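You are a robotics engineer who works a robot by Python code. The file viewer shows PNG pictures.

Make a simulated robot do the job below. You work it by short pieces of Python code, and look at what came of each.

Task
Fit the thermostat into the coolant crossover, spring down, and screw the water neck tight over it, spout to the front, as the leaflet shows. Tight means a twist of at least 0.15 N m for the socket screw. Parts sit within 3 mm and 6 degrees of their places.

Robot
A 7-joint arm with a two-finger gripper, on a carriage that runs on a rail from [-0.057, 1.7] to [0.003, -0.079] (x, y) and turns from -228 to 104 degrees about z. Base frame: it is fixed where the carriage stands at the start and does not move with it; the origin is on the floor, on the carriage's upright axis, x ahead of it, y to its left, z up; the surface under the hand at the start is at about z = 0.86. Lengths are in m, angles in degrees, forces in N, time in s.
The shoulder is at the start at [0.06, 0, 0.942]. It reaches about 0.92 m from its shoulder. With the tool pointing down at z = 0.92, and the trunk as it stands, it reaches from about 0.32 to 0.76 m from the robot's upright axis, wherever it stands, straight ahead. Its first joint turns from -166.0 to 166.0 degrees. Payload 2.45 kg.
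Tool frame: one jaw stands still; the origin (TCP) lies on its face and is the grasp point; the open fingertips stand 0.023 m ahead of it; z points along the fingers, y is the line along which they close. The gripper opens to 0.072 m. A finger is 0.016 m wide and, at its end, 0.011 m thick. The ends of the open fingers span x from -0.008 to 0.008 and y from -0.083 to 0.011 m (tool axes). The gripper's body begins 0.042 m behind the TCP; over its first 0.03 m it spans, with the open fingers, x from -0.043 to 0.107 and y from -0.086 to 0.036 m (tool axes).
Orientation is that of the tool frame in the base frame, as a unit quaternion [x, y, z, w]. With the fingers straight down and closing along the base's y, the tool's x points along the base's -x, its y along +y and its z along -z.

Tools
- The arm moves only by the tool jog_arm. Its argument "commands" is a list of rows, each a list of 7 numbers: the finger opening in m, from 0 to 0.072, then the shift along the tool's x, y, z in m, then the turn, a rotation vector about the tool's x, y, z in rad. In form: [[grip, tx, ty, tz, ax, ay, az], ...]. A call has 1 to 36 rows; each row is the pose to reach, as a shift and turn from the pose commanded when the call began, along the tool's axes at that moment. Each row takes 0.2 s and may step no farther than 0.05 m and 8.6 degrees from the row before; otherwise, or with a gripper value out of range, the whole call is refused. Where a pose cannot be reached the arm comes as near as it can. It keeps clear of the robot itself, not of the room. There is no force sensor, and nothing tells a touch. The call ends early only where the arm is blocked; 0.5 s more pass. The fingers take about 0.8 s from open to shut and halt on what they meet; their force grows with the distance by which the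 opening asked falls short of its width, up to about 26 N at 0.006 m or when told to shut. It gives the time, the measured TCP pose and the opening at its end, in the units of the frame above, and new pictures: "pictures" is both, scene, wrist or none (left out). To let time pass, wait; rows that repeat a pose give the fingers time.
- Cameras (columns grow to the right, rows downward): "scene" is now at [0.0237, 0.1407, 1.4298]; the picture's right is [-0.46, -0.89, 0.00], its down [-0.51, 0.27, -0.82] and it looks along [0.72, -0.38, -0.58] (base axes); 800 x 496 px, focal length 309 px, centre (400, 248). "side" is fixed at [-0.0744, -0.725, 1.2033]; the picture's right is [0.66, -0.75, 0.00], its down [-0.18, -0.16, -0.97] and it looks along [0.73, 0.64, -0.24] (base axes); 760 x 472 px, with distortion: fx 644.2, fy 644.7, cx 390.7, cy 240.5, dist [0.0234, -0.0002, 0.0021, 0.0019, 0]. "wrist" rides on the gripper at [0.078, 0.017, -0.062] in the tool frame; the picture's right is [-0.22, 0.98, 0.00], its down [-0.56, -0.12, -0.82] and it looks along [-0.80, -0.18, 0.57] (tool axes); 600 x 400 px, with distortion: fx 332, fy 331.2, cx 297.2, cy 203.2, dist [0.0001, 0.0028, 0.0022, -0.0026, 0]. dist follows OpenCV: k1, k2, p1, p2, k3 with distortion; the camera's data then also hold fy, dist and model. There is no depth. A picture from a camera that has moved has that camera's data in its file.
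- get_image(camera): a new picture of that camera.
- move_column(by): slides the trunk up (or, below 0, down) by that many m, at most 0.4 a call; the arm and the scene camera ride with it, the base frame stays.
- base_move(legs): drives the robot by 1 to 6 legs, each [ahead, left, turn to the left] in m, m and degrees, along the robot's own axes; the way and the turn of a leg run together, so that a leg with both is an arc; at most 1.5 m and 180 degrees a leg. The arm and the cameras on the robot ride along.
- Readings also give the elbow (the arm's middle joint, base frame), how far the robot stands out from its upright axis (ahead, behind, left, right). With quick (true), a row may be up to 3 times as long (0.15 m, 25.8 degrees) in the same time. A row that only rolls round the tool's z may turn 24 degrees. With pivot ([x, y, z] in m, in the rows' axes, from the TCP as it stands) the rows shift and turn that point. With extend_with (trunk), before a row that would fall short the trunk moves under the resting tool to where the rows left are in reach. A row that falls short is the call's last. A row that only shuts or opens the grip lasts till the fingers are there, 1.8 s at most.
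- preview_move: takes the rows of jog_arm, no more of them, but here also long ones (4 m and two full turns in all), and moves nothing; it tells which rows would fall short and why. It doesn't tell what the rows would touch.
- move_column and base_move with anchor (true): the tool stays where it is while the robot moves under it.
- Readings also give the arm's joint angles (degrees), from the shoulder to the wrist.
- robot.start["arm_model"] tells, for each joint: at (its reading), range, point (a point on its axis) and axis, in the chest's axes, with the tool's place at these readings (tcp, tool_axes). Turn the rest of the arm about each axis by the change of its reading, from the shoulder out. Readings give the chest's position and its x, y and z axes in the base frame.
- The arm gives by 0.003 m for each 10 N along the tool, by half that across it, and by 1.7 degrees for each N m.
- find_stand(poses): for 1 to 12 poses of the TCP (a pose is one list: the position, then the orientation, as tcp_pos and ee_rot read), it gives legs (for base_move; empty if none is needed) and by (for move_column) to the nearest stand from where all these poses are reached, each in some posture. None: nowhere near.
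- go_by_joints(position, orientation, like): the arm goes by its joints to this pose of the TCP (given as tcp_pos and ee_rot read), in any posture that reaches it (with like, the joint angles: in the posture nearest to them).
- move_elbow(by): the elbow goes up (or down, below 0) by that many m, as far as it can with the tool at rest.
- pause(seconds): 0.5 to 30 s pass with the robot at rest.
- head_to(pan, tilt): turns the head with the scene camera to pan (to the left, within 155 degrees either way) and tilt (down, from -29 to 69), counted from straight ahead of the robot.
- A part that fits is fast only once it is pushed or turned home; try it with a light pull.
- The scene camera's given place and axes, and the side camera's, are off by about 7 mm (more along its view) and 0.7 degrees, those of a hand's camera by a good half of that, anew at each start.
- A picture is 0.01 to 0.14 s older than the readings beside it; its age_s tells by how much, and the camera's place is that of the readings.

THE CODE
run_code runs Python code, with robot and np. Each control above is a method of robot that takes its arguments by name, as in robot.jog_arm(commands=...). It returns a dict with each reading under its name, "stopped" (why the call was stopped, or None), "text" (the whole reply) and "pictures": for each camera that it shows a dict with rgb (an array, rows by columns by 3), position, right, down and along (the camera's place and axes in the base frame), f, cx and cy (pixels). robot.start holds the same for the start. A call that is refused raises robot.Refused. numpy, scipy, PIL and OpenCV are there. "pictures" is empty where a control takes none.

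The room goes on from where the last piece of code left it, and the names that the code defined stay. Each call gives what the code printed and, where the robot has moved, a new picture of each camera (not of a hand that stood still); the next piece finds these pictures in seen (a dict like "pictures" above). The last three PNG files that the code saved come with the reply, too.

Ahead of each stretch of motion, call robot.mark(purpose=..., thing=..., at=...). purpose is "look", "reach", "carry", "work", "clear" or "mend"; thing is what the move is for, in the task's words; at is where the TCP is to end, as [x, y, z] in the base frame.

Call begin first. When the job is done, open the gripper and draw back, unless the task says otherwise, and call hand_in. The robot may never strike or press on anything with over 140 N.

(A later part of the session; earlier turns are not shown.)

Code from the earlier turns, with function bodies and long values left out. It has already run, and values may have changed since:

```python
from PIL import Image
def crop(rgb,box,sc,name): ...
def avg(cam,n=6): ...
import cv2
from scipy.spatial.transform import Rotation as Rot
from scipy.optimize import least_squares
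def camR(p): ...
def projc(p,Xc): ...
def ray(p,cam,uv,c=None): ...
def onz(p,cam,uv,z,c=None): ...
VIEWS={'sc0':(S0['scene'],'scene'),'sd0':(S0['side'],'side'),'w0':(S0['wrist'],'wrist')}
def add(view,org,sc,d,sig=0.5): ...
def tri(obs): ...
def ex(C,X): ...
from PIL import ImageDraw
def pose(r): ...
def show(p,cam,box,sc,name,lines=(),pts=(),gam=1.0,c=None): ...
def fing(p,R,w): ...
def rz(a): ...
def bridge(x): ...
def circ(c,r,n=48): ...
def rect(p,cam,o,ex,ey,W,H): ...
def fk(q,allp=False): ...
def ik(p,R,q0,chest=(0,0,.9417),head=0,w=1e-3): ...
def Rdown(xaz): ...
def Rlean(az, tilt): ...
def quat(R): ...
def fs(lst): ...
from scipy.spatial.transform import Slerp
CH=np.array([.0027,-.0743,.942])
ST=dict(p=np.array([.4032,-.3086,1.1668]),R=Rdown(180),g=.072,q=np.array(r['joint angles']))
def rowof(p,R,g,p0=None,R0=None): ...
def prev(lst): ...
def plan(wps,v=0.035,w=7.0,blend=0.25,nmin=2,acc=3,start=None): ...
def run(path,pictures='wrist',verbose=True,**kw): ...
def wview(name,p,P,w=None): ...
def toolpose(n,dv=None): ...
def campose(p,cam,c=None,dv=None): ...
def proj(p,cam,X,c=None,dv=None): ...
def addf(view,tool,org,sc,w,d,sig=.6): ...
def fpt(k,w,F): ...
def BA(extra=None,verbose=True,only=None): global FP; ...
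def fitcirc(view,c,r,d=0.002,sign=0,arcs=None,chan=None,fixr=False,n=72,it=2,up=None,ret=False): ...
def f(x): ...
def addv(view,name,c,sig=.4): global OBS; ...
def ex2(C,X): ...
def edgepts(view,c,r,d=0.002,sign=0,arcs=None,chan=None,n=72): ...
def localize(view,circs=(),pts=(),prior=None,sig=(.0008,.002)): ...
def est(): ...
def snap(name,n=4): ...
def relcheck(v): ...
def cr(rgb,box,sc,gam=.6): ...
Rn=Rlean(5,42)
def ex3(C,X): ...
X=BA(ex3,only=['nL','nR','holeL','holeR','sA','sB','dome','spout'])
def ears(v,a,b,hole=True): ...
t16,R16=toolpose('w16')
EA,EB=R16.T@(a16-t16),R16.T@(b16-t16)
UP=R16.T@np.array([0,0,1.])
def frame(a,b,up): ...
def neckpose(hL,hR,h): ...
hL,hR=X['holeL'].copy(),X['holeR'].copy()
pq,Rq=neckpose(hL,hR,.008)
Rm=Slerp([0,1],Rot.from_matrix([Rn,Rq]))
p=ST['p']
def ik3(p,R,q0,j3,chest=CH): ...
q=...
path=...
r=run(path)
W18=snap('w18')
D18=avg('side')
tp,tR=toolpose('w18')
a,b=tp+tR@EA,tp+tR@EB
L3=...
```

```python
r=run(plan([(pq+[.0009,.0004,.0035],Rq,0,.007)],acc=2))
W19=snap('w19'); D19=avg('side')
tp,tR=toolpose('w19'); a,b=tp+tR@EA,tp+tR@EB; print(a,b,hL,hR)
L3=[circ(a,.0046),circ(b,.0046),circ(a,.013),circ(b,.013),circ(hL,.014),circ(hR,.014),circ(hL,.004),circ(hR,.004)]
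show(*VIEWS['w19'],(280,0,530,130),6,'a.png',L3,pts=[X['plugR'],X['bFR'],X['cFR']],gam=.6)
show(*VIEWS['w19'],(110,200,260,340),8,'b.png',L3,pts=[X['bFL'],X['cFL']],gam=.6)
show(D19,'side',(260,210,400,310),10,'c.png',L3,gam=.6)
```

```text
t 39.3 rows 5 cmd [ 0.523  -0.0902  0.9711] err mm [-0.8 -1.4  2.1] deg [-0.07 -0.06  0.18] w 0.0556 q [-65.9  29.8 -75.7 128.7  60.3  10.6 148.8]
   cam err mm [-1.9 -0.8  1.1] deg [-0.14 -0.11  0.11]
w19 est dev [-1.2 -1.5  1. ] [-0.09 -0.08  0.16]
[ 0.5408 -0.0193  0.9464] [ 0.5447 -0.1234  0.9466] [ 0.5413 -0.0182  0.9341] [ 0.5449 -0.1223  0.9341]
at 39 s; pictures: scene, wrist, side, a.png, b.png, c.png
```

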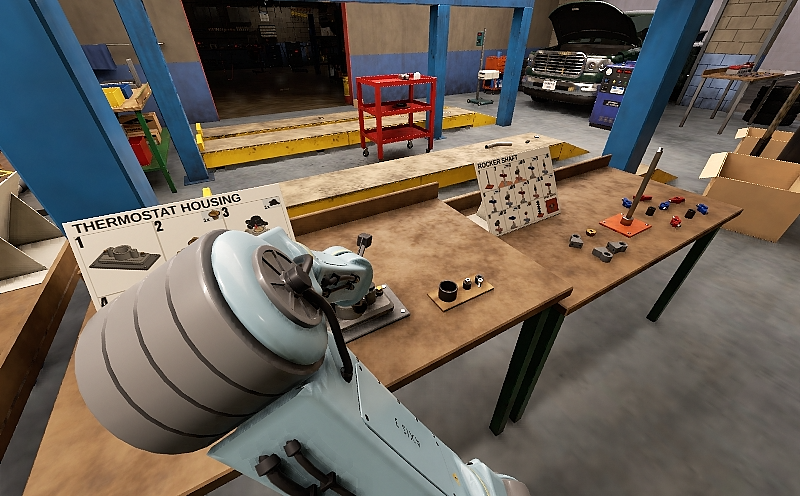

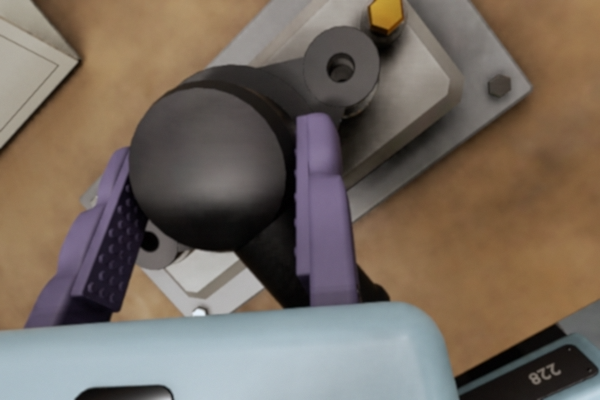

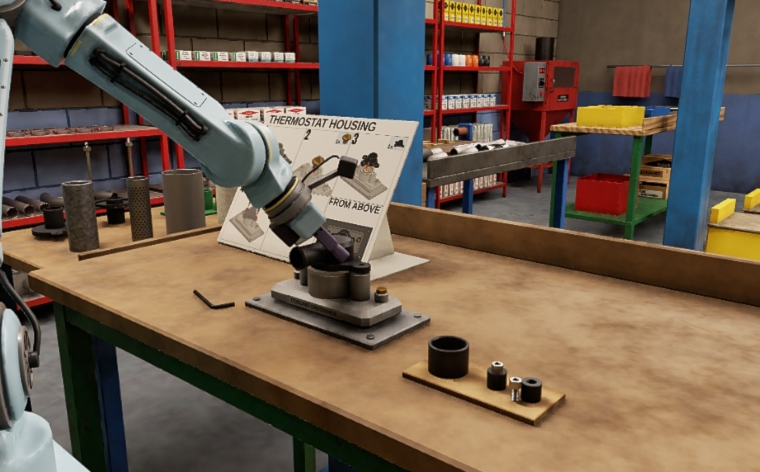

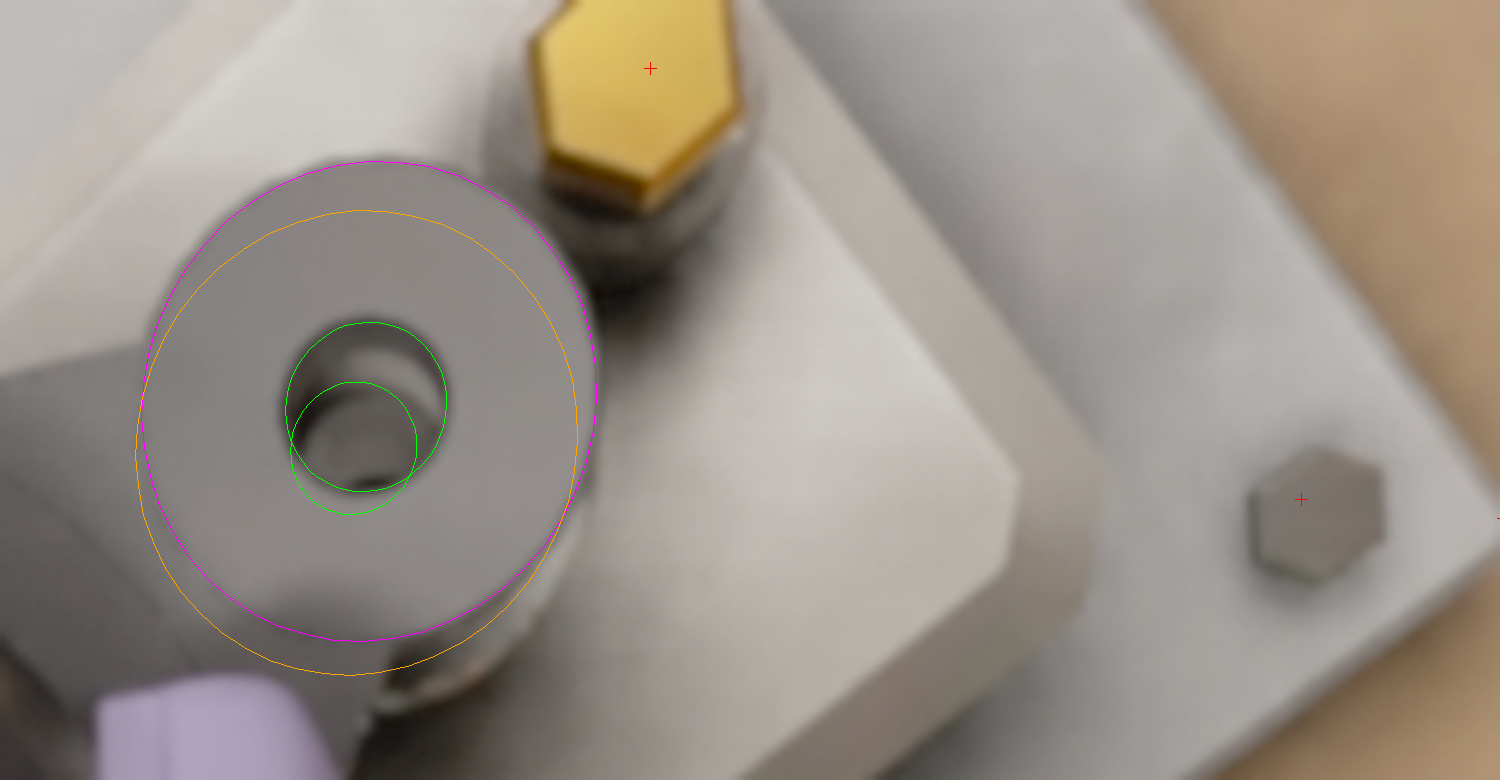

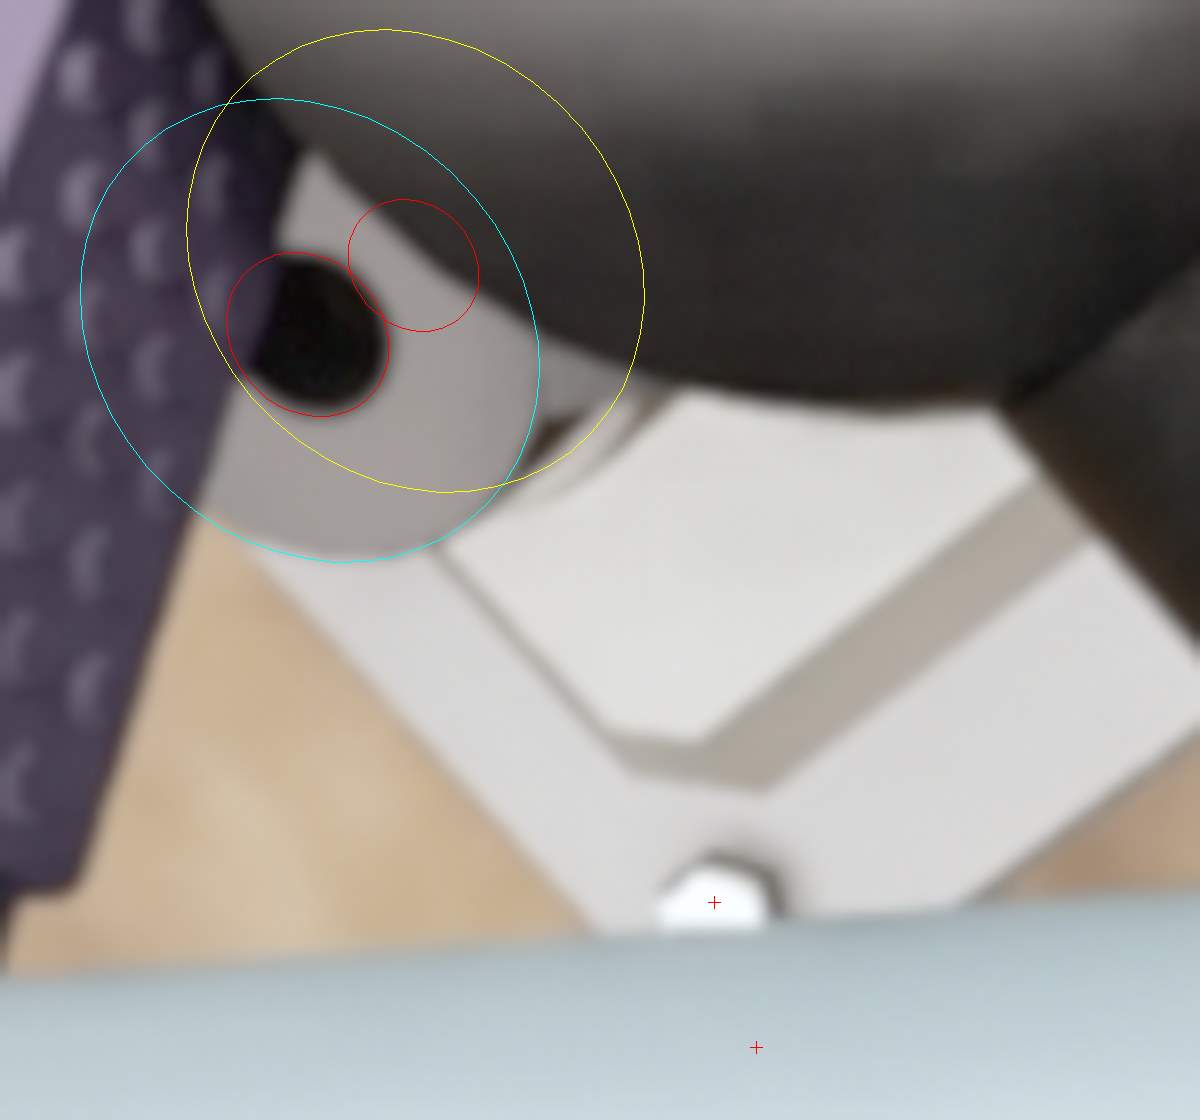

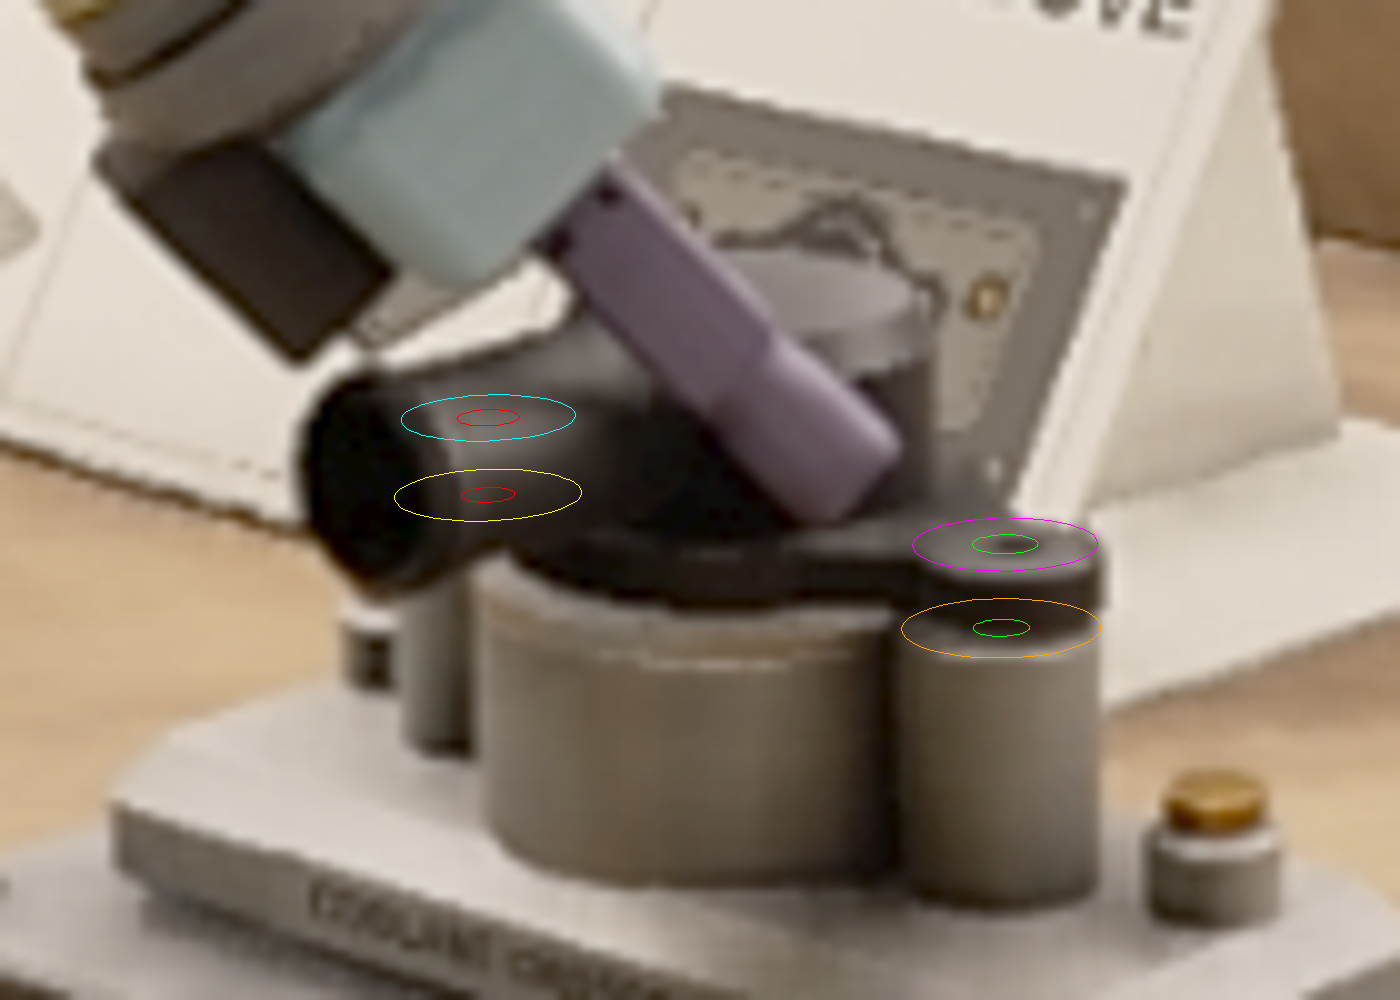

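```python
im=Image.new('RGB',(1500,1200))
im.paste(cr(W18['rgb'],(350,0,410,60),10,.7),(0,0)); im.paste(cr(W18['rgb'],(455,60,520,120),10,.7),(650,0))
im.paste(cr(W18['rgb'],(180,265,245,325),10,.7),(0,600)); im.paste(cr(W19['rgb'],(475,60,540,120),10,.7),(650,600)); im.save('a.png')
im=Image.new('RGB',(1500,750))
im.paste(cr(W18['rgb'],(316,43,366,93),15,.7),(0,0)); im.paste(cr(W19['rgb'],(316,43,366,93),15,.7),(750,0)); im.save('b.png')
cr(W19['rgb'],(150,225,210,275),20,.7).save('c.png')
```

```text
at 39 s; pictures: a.png, b.png, c.png
```

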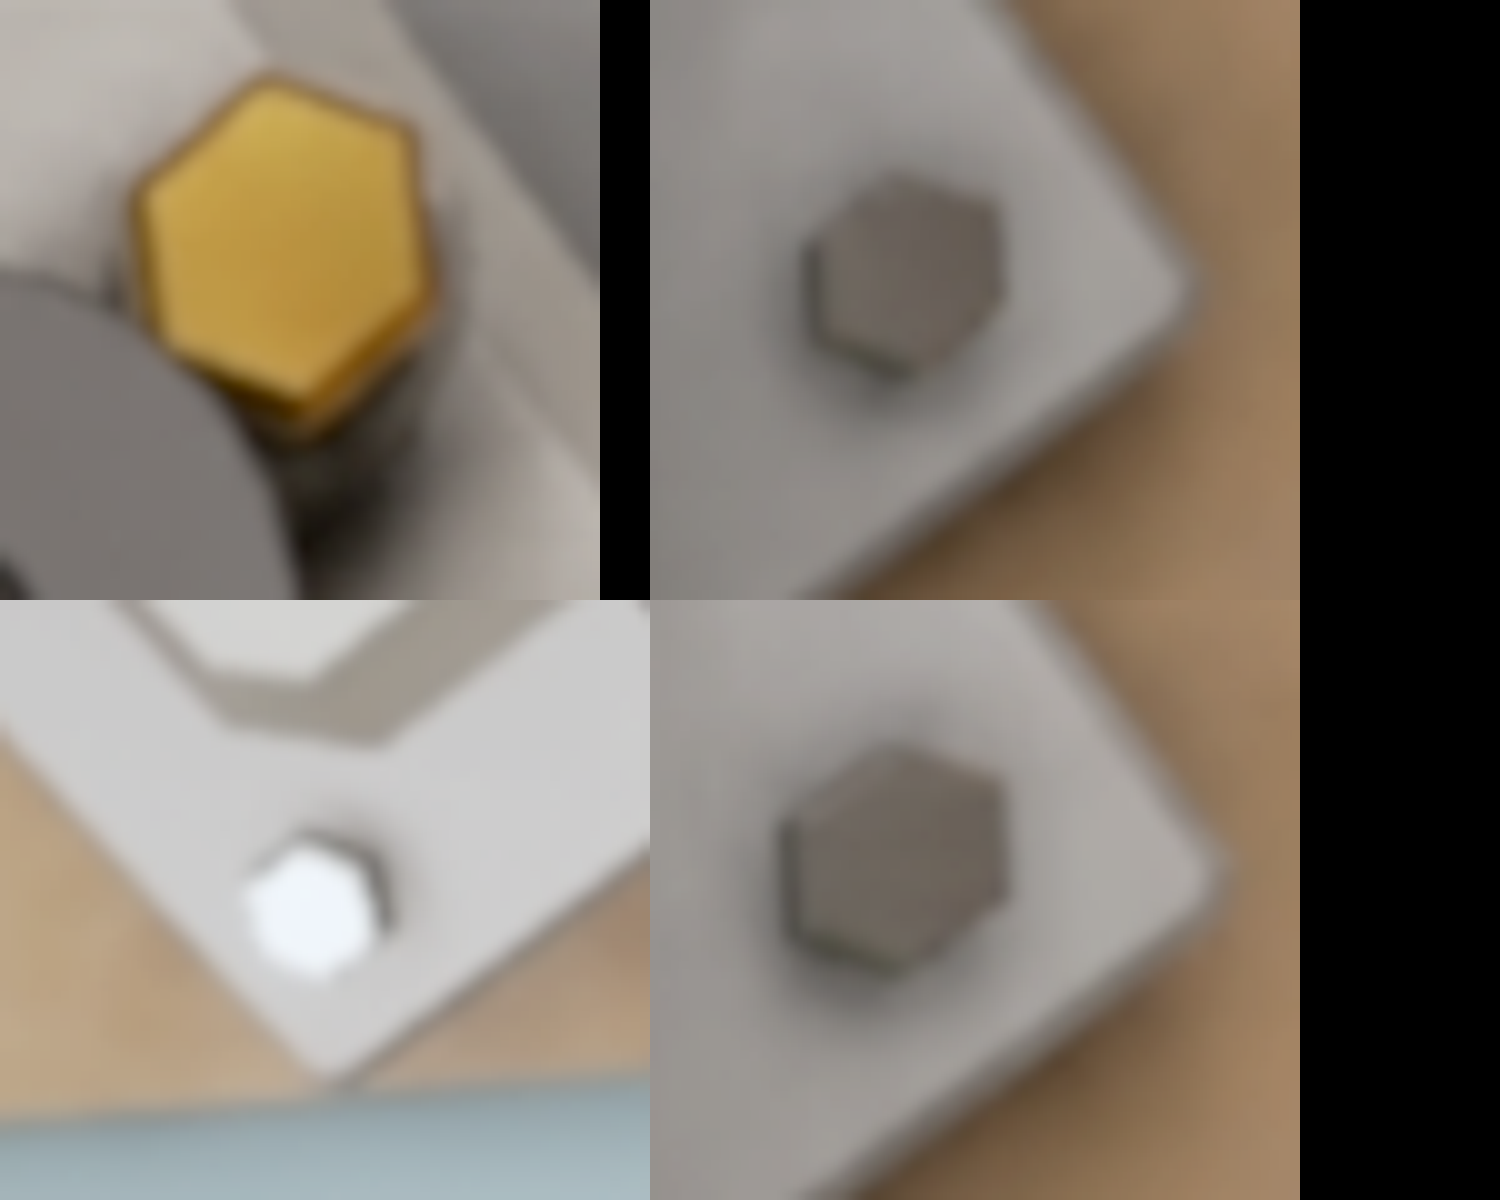

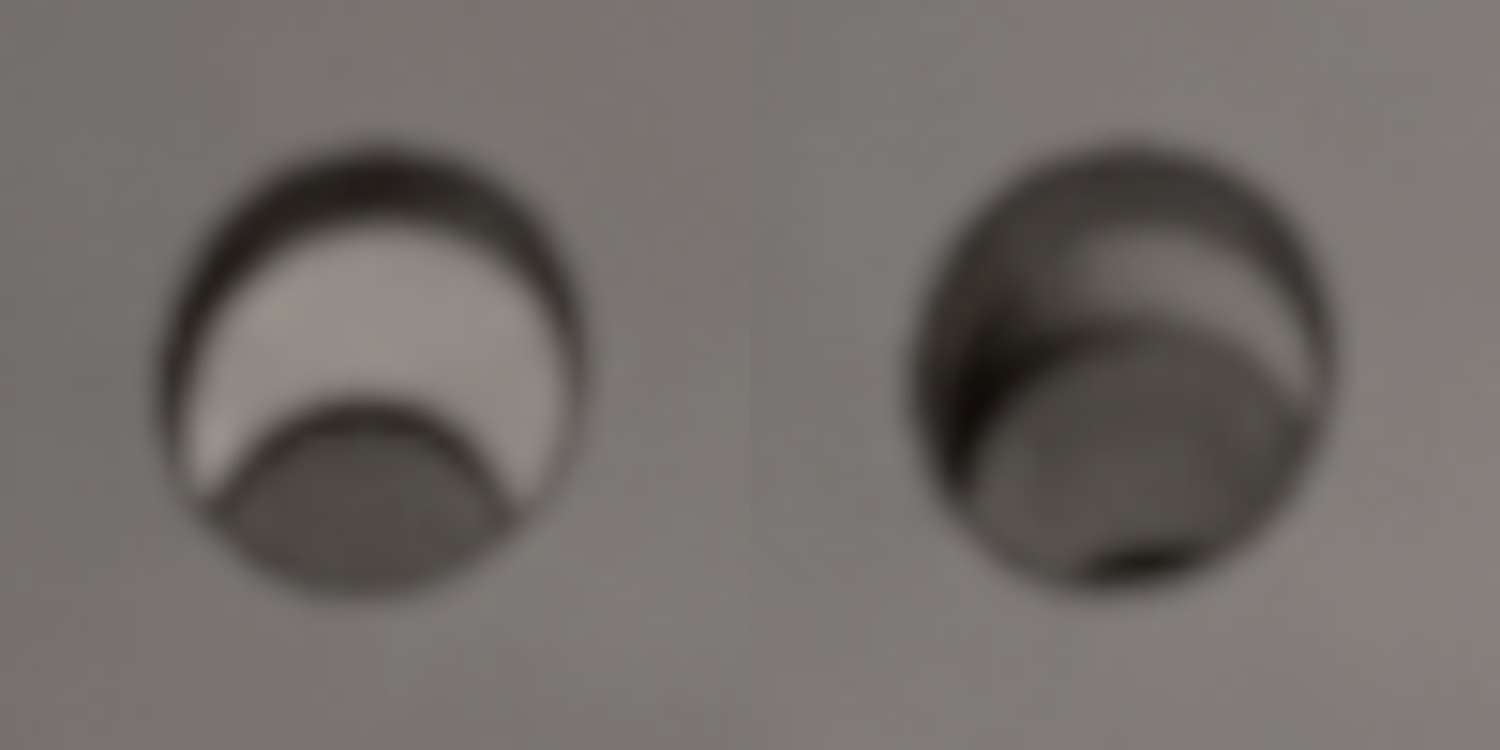

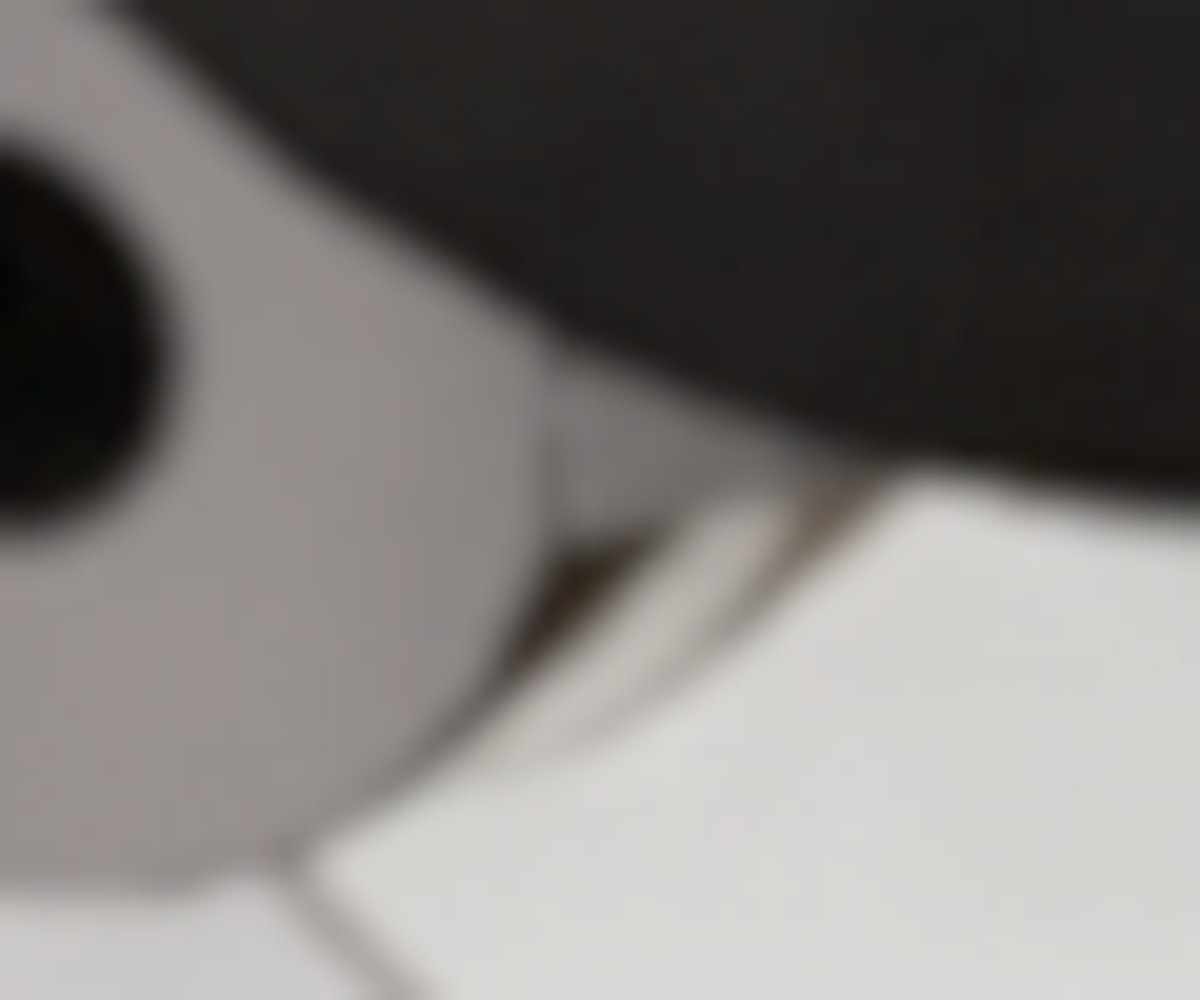

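```python
def yaw(a,b): return np.degrees(np.arctan2(a[1]-b[1],a[0]-b[0]))
def arcfit(v,uv,z,r,c0):
    P_=onz(*VIEWS[v],uv,z)
    so=least_squares(lambda x:np.linalg.norm(P_[:,:2]-x,axis=1)-r,c0[:2],x_scale=.001); return np.r_[so.x,z],np.round(so.fun*1e3,2)
zb=X['bFR'][2]
fr=onz(*VIEWS['w18'],[390+91.2,60+26.8],zb); fl=onz(*VIEWS['w18'],[180+31,205+91.3],zb); fr19=onz(*VIEWS['w19'],[410+90.3,85],zb)
print(fr,fl,fr19,X['bFR'],X['bFL'],'plate yaw',yaw(fl,fr),np.linalg.norm(fl-fr),'model',yaw(hL,hR),yaw(X['bFL'],X['bFR']))
h18=arcfit('w18',np.array([(210,512),(280,435),(365,400),(450,430),(520,512)])/15+[316,43],hR[2],.0042,hR)
h19=arcfit('w19',np.array([(965,490),(1030,380),(1150,322),(1240,352),(1305,412)])/15+[266,43],hR[2],.0042,hR)
print(h18,h19)
P_=onz(*VIEWS['w19'],np.array([(790,520),(730,610),(640,700),(550,755)])/20+[150,225],hL[2]); print(P_,np.linalg.norm(P_[:,:2]-hL[:2],axis=1))
for v in ['w18','w19']:
    tp,tR=toolpose(v); a,b=tp+tR@EA,tp+tR@EB
    fb=fitcirc(v,b,.0047,d=.001,sign=1); fe=fitcirc(v,b,.013,d=.001,arcs=[(-180,20)]); fa=fitcirc(v,a,.0046,d=.001,sign=1,arcs=[(130,330)],fixr=True); fae=fitcirc(v,a,.013,d=.001,arcs=[(120,230)],fixr=True)
    print(v,a,b,fa,fae,fb,fe,yaw(a,b),yaw(fa[0],fb[0]))
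```

```text
[ 0.4951 -0.1888  0.8718] [0.4869 0.0443 0.8718] [ 0.4946 -0.1887  0.8718] [ 0.4964 -0.1879  0.8718] [0.4881 0.0438 0.8718] plate yaw 92.01772609933177 0.2331898406289874 model 91.95779354936171 92.06531340013265
(array([ 0.5441, -0.1232,  0.9341]), array([ 0.5 , -0.1 , -0.05, -0.11,  0.5 ])) (array([ 0.5437, -0.123 ,  0.9341]), array([ 0.31, -0.12, -0.02, -0.05,  0.28]))
[[ 0.527  -0.0233  0.9341]
 [ 0.5262 -0.0206  0.9341]
 [ 0.5258 -0.0172  0.9341]
 [ 0.5261 -0.0144  0.9341]] [0.0152 0.0153 0.0155 0.0157]
w18 [ 0.5391 -0.0195  0.9692] [ 0.5431 -0.1236  0.9693] (array([ 0.5391, -0.0197,  0.9692]), np.float64(0.004600040619833581), np.float64(0.048), 21) (array([ 0.5386, -0.0201,  0.9692]), np.float64(0.012999980849946774), np.float64(0.076), 21) (array([ 0.543 , -0.1235,  0.9693]), np.float64(0.0049438399915699895), np.float64(0.042), 72) (array([ 0.5433, -0.1236,  0.9693]), np.float64(0.013142366307066302), np.float64(0.06), 39) 92.18648688650458 92.19999571329237
w19 [ 0.5408 -0.0193  0.9464] [ 0.5447 -0.1234  0.9466] (array([ 0.5408, -0.0195,  0.9464]), np.float64(0.004600023498726218), np.float64(0.02), 40) (array([ 0.5403, -0.0201,  0.9464]), np.float64(0.012999988935837915), np.float64(0.073), 20) (array([ 0.5447, -0.1234,  0.9466]), np.float64(0.004889514197670916), np.float64(0.028), 72) (array([ 0.5446, -0.1231,  0.9466]), np.float64(0.01346389656929865), np.float64(0.1), 40) 92.11302143151036 92.16511871034517
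at 39 s; pictures: none, as the robot has not moved
```

```python
p=ST['p']+[-.0008,.0004,0]
Rq2=rz(-.12)@Rq
r=run([(p+[0,0,-.001],Rq2,0),(p+[0,0,-.003],Rq2,0),(p+[0,0,-.0044],Rq2,0)])
W20=snap('w20'); D20=avg('side')
tp,tR=toolpose('w20'); a,b=tp+tR@EA,tp+tR@EB; print(a,b,hL,hR)
im=Image.new('RGB',(1500,1350))
im.paste(cr(W20['rgb'],(316,43,366,93),15,.6),(0,0)); im.paste(cr(W20['rgb'],(135,215,210,275),10,.6),(0,750)); im.paste(cr(W20['rgb'],(475,60,540,120),10,.7),(750,750)); im.paste(cr(W20['rgb'],(300,20,393,113),8,.6),(750,0)); im.save('a.png')
show(D20,'side',(260,210,400,310),10,'c.png',gam=.6)
```

```text
t 40.2 rows 3 cmd [ 0.5222 -0.0898  0.9667] err mm [-0.4 -1.6  1.7] deg [ 0.05 -0.24 -0.13] w 0.0556 q [-65.8  29.8 -75.2 129.1  61.1   9.8 149.1]
   cam err mm [-1.8 -0.1  2.1] deg [ 0.11 -0.2  -0.18]
w20 est dev [-1.2 -1.2  1.8] [ 0.06 -0.22 -0.18]
[ 0.5407 -0.0187  0.9431] [ 0.5437 -0.1228  0.943 ] [ 0.5413 -0.0182  0.9341] [ 0.5449 -0.1223  0.9341]
at 40 s; pictures: scene, wrist, side, a.png, c.png
```

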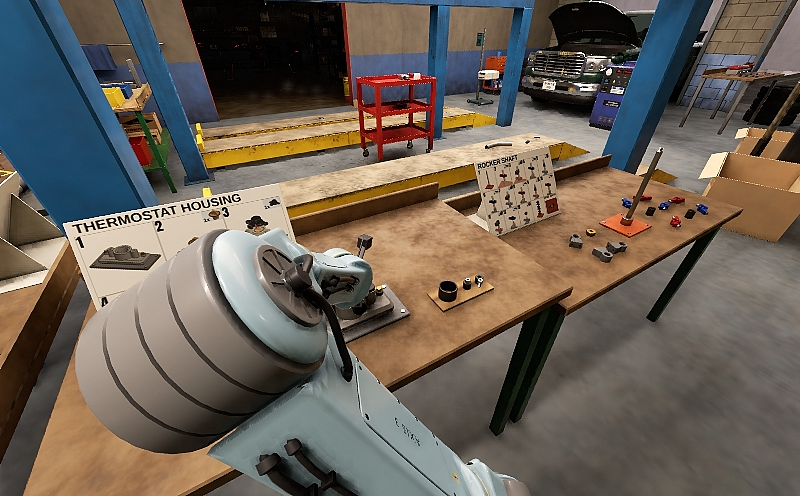

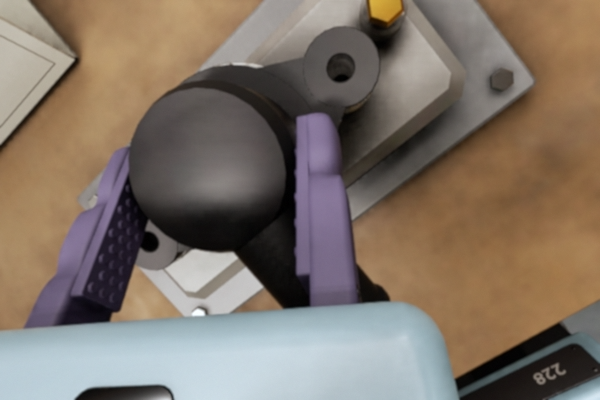

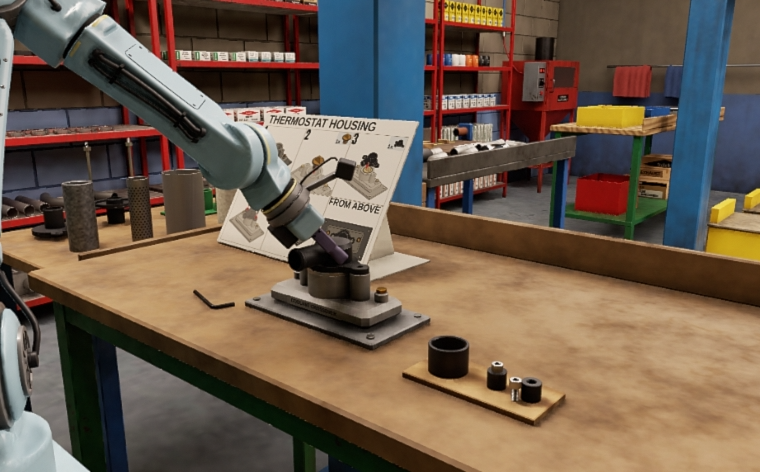

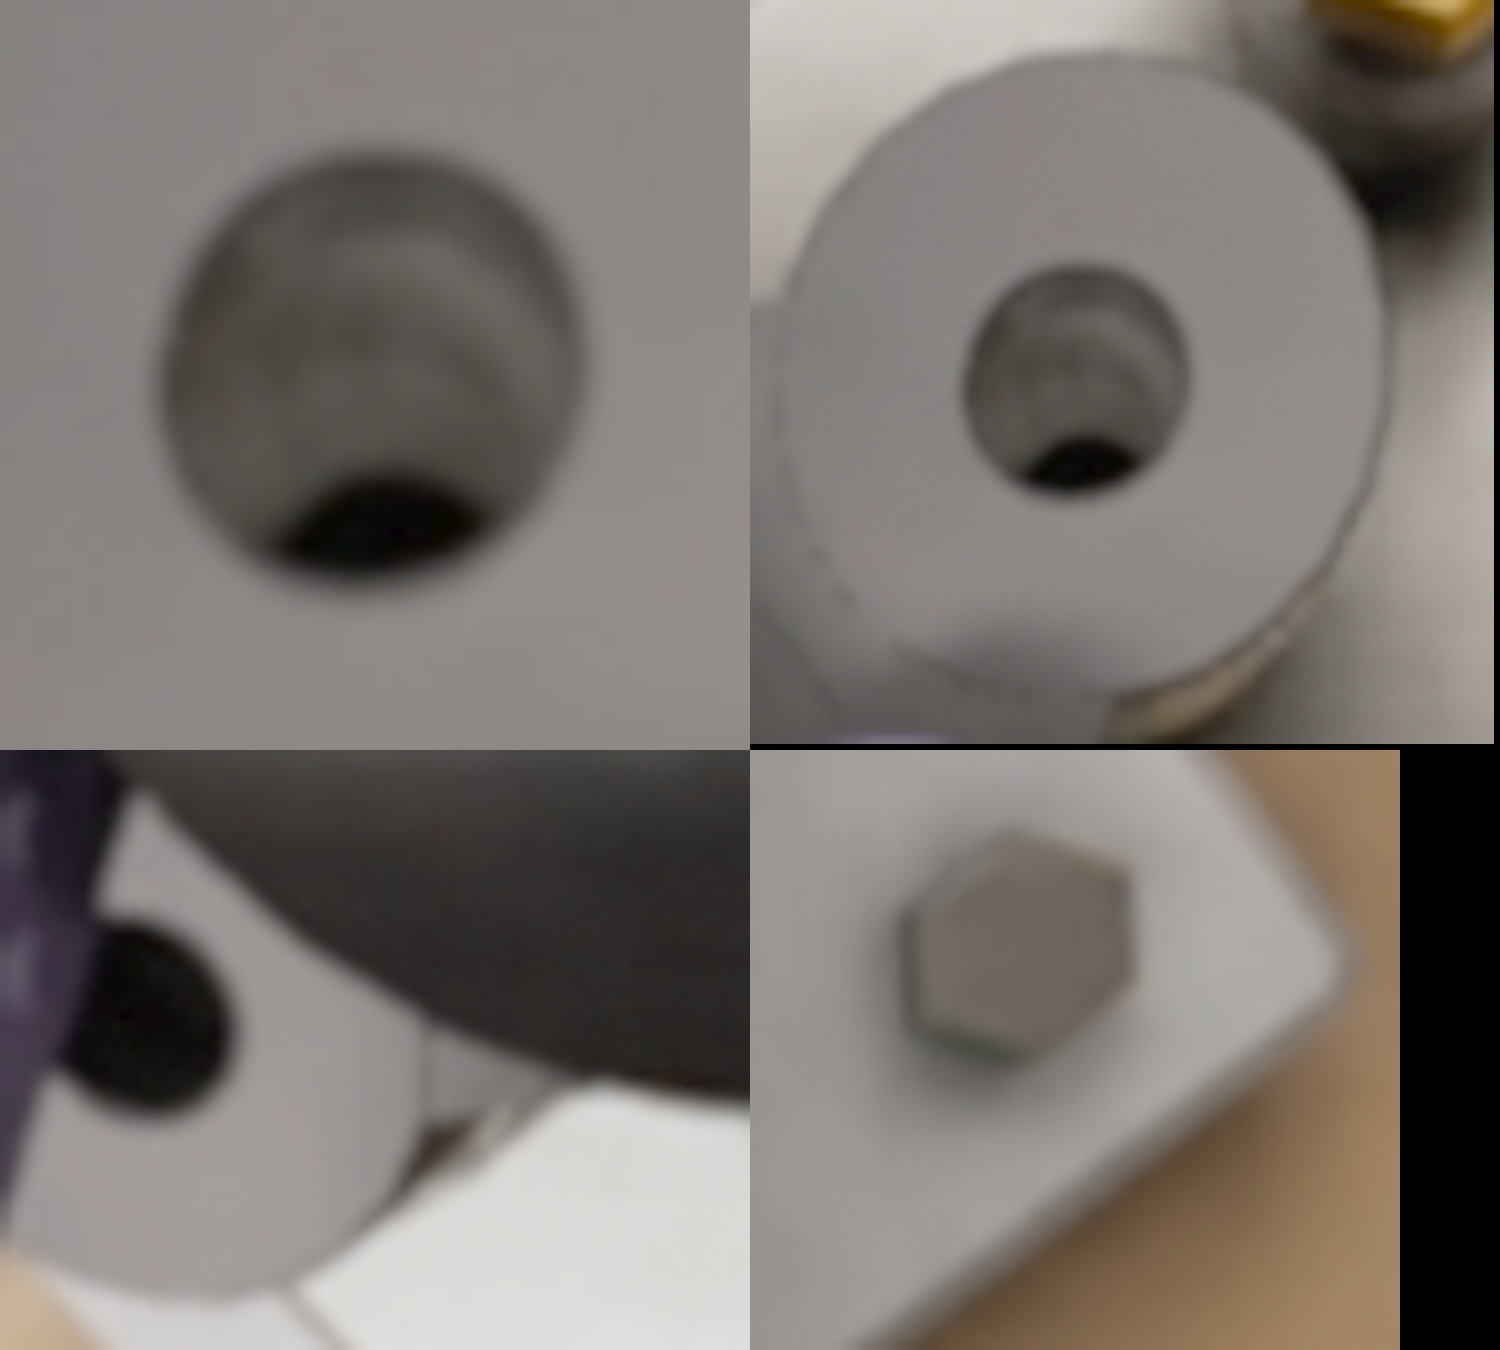

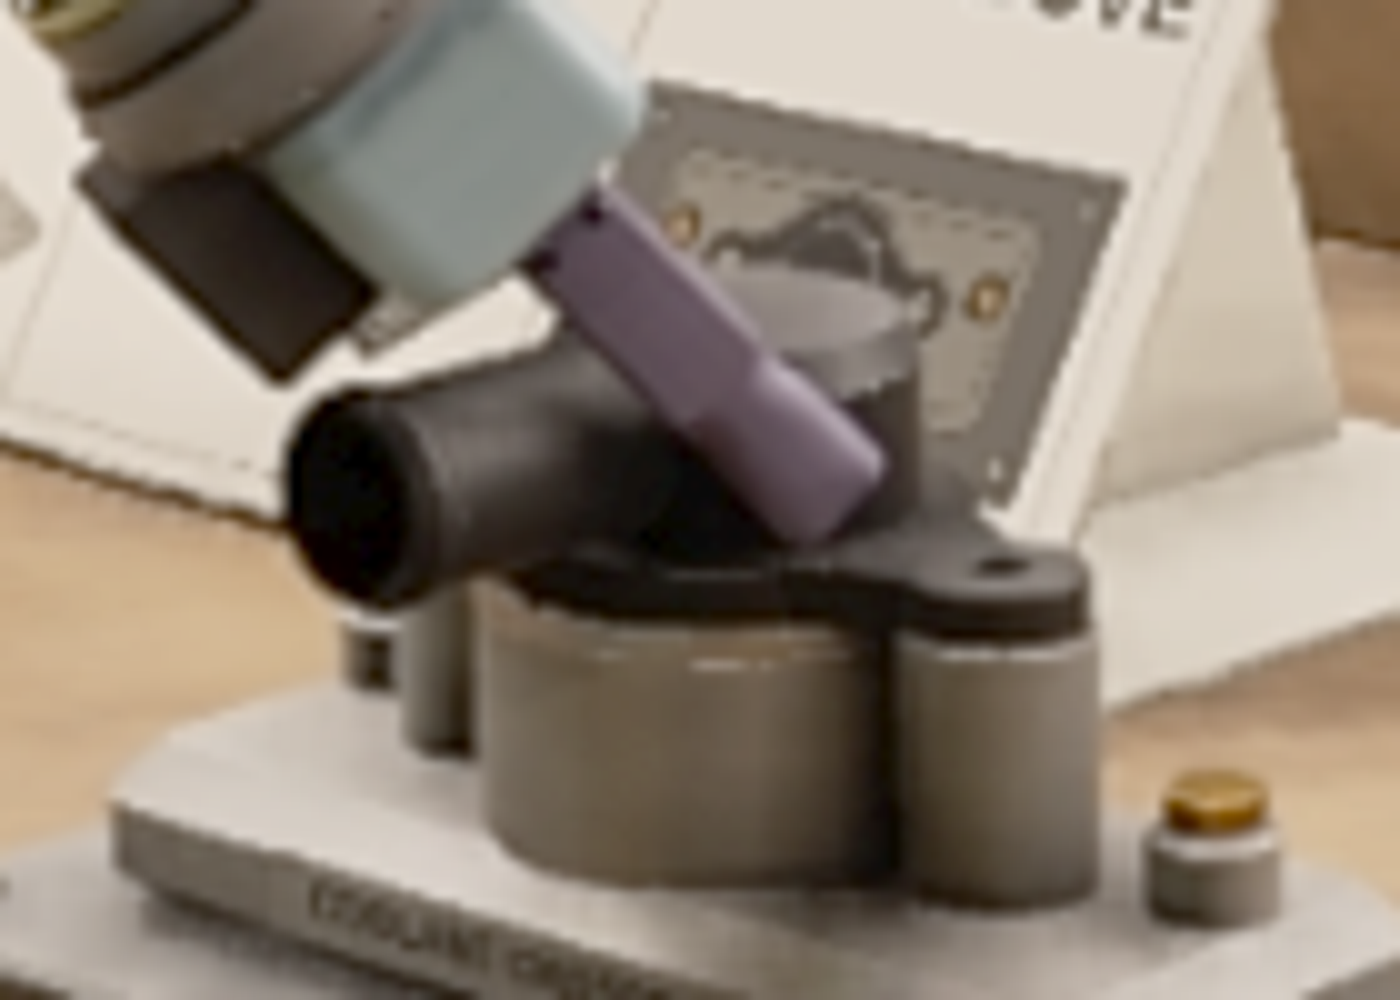

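```python
v='w20'
fr20=onz(*VIEWS[v],[400+102.8,-15+93.8],zb); print(fr20,'=> holeR',fr20[:2]+[.04905,.06565])
fb=fitcirc(v,b,.0047,d=.001,sign=1); fa=fitcirc(v,a,.0046,d=.001,sign=1,arcs=[(130,330)],fixr=True); print(fa,fb)
# body corner near the left ear, tracked by template matching between w18/w19/w20 on the plane z
def ortho(v,c,half,z,n=160,gam=.7):
    p,cam=VIEWS[v]; t=np.linspace(half,-half,n); Y,Xx=np.meshgrid(t,t)
    Pw=np.c_[c[0]+Xx.ravel(),c[1]+Y.ravel(),np.full(n*n,z)]
    uv=proj(p,cam,Pw).reshape(n,n,2).astype(np.float32)-.5
    return cv2.remap((255*(p['rgb']/255.)**gam).astype(np.uint8),uv[...,0],uv[...,1],cv2.INTER_CUBIC)
im=Image.new('RGB',(1500,1000))
for i,vv in enumerate(['w18','w19','w20']):
    im.paste(Image.fromarray(ortho(vv,[.488,.0438],.0125,zb,500)),(500*i,0))
    im.paste(Image.fromarray(ortho(vv,[.5445,-.1225],.00625,hR[2],500,.5)),(500*i,500))
d=ImageDraw.Draw(im)
for i in range(3):
    for j in range(2):
        d.line([(500*i+240,500*j+250),(500*i+260,500*j+250)],fill='red'); d.line([(500*i+250,500*j+240),(500*i+250,500*j+260)],fill='red')
im.save('a.png')
```

```text
[ 0.4958 -0.1886  0.8718] => holeR [ 0.5449 -0.123 ]
(array([ 0.5406, -0.0188,  0.9431]), np.float64(0.004600038437063797), np.float64(0.019), 40) (array([ 0.5438, -0.1228,  0.943 ]), np.float64(0.004864926860701949), np.float64(0.051), 72)
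at 40 s; pictures: a.png
```

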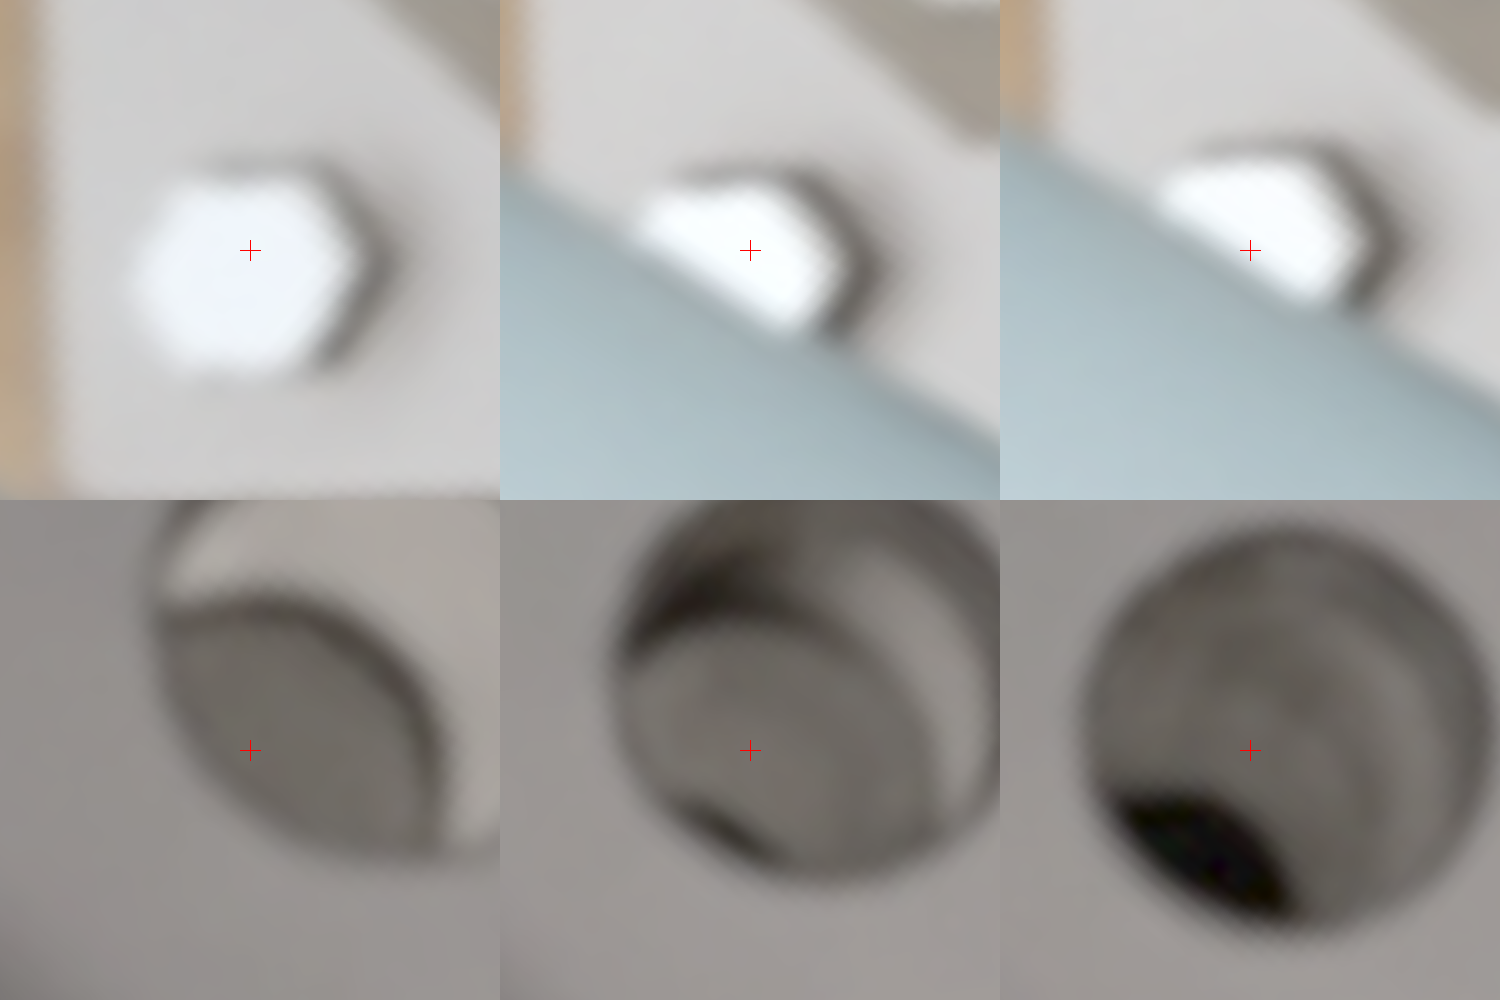

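```python
Rq3=rz(.1)@Rq2
r=run([(ST['p']+[.0007,-.0001,0],Rq3,0)])
W21=snap('w21'); D21=avg('side')
def ncheck(v,prev_):
    tp,tR=toolpose(v); a,b=tp+tR@EA,tp+tR@EB
    fb=fitcirc(v,b,.0047,d=.001,sign=1); fa=fitcirc(v,a,.0046,d=.001,sign=1,arcs=[(130,330)],fixr=True); print(fa,fb)
    im=Image.new('RGB',(1500,1000))
    for i,vv in enumerate([prev_,v]):
        im.paste(Image.fromarray(ortho(vv,[.488,.0438],.0125,zb,500)),(0,500*i))
        im.paste(Image.fromarray(ortho(vv,[.4958,-.1886],.0125,zb,500)),(500,500*i))
        im.paste(Image.fromarray(ortho(vv,[.5445,-.1225],.00625,hR[2],500,.5)),(1000,500*i))
    d=ImageDraw.Draw(im)
    for i in range(3):
        for j in range(2):
            d.line([(500*i+240,500*j+250),(500*i+260,500*j+250)],fill='red'); d.line([(500*i+250,500*j+240),(500*i+250,500*j+260)],fill='red')
    im.save('a.png')
ncheck('w21','w20')
show(D21,'side',(260,210,400,310),10,'c.png',gam=.6)
```

```text
t 40.7 rows 1 cmd [ 0.5229 -0.0899  0.9667] err mm [-0.7 -1.3  1.7] deg [ 0.05 -0.24 -0.23] w 0.0556 q [-65.8  29.9 -75.2 129.   61.1   9.9 149.1]
   cam err mm [-2.2  0.1  2.1] deg [ 0.09 -0.23 -0.29]
w21 est dev [-1.4 -0.9  1.8] [ 0.05 -0.23 -0.27]
(array([ 0.5411, -0.0185,  0.9431]), np.float64(0.004600029650861196), np.float64(0.02), 40) (array([ 0.5442, -0.1225,  0.943 ]), np.float64(0.004865988313834833), np.float64(0.056), 72)
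at 41 s; pictures: scene, wrist, side, a.png, c.png
```

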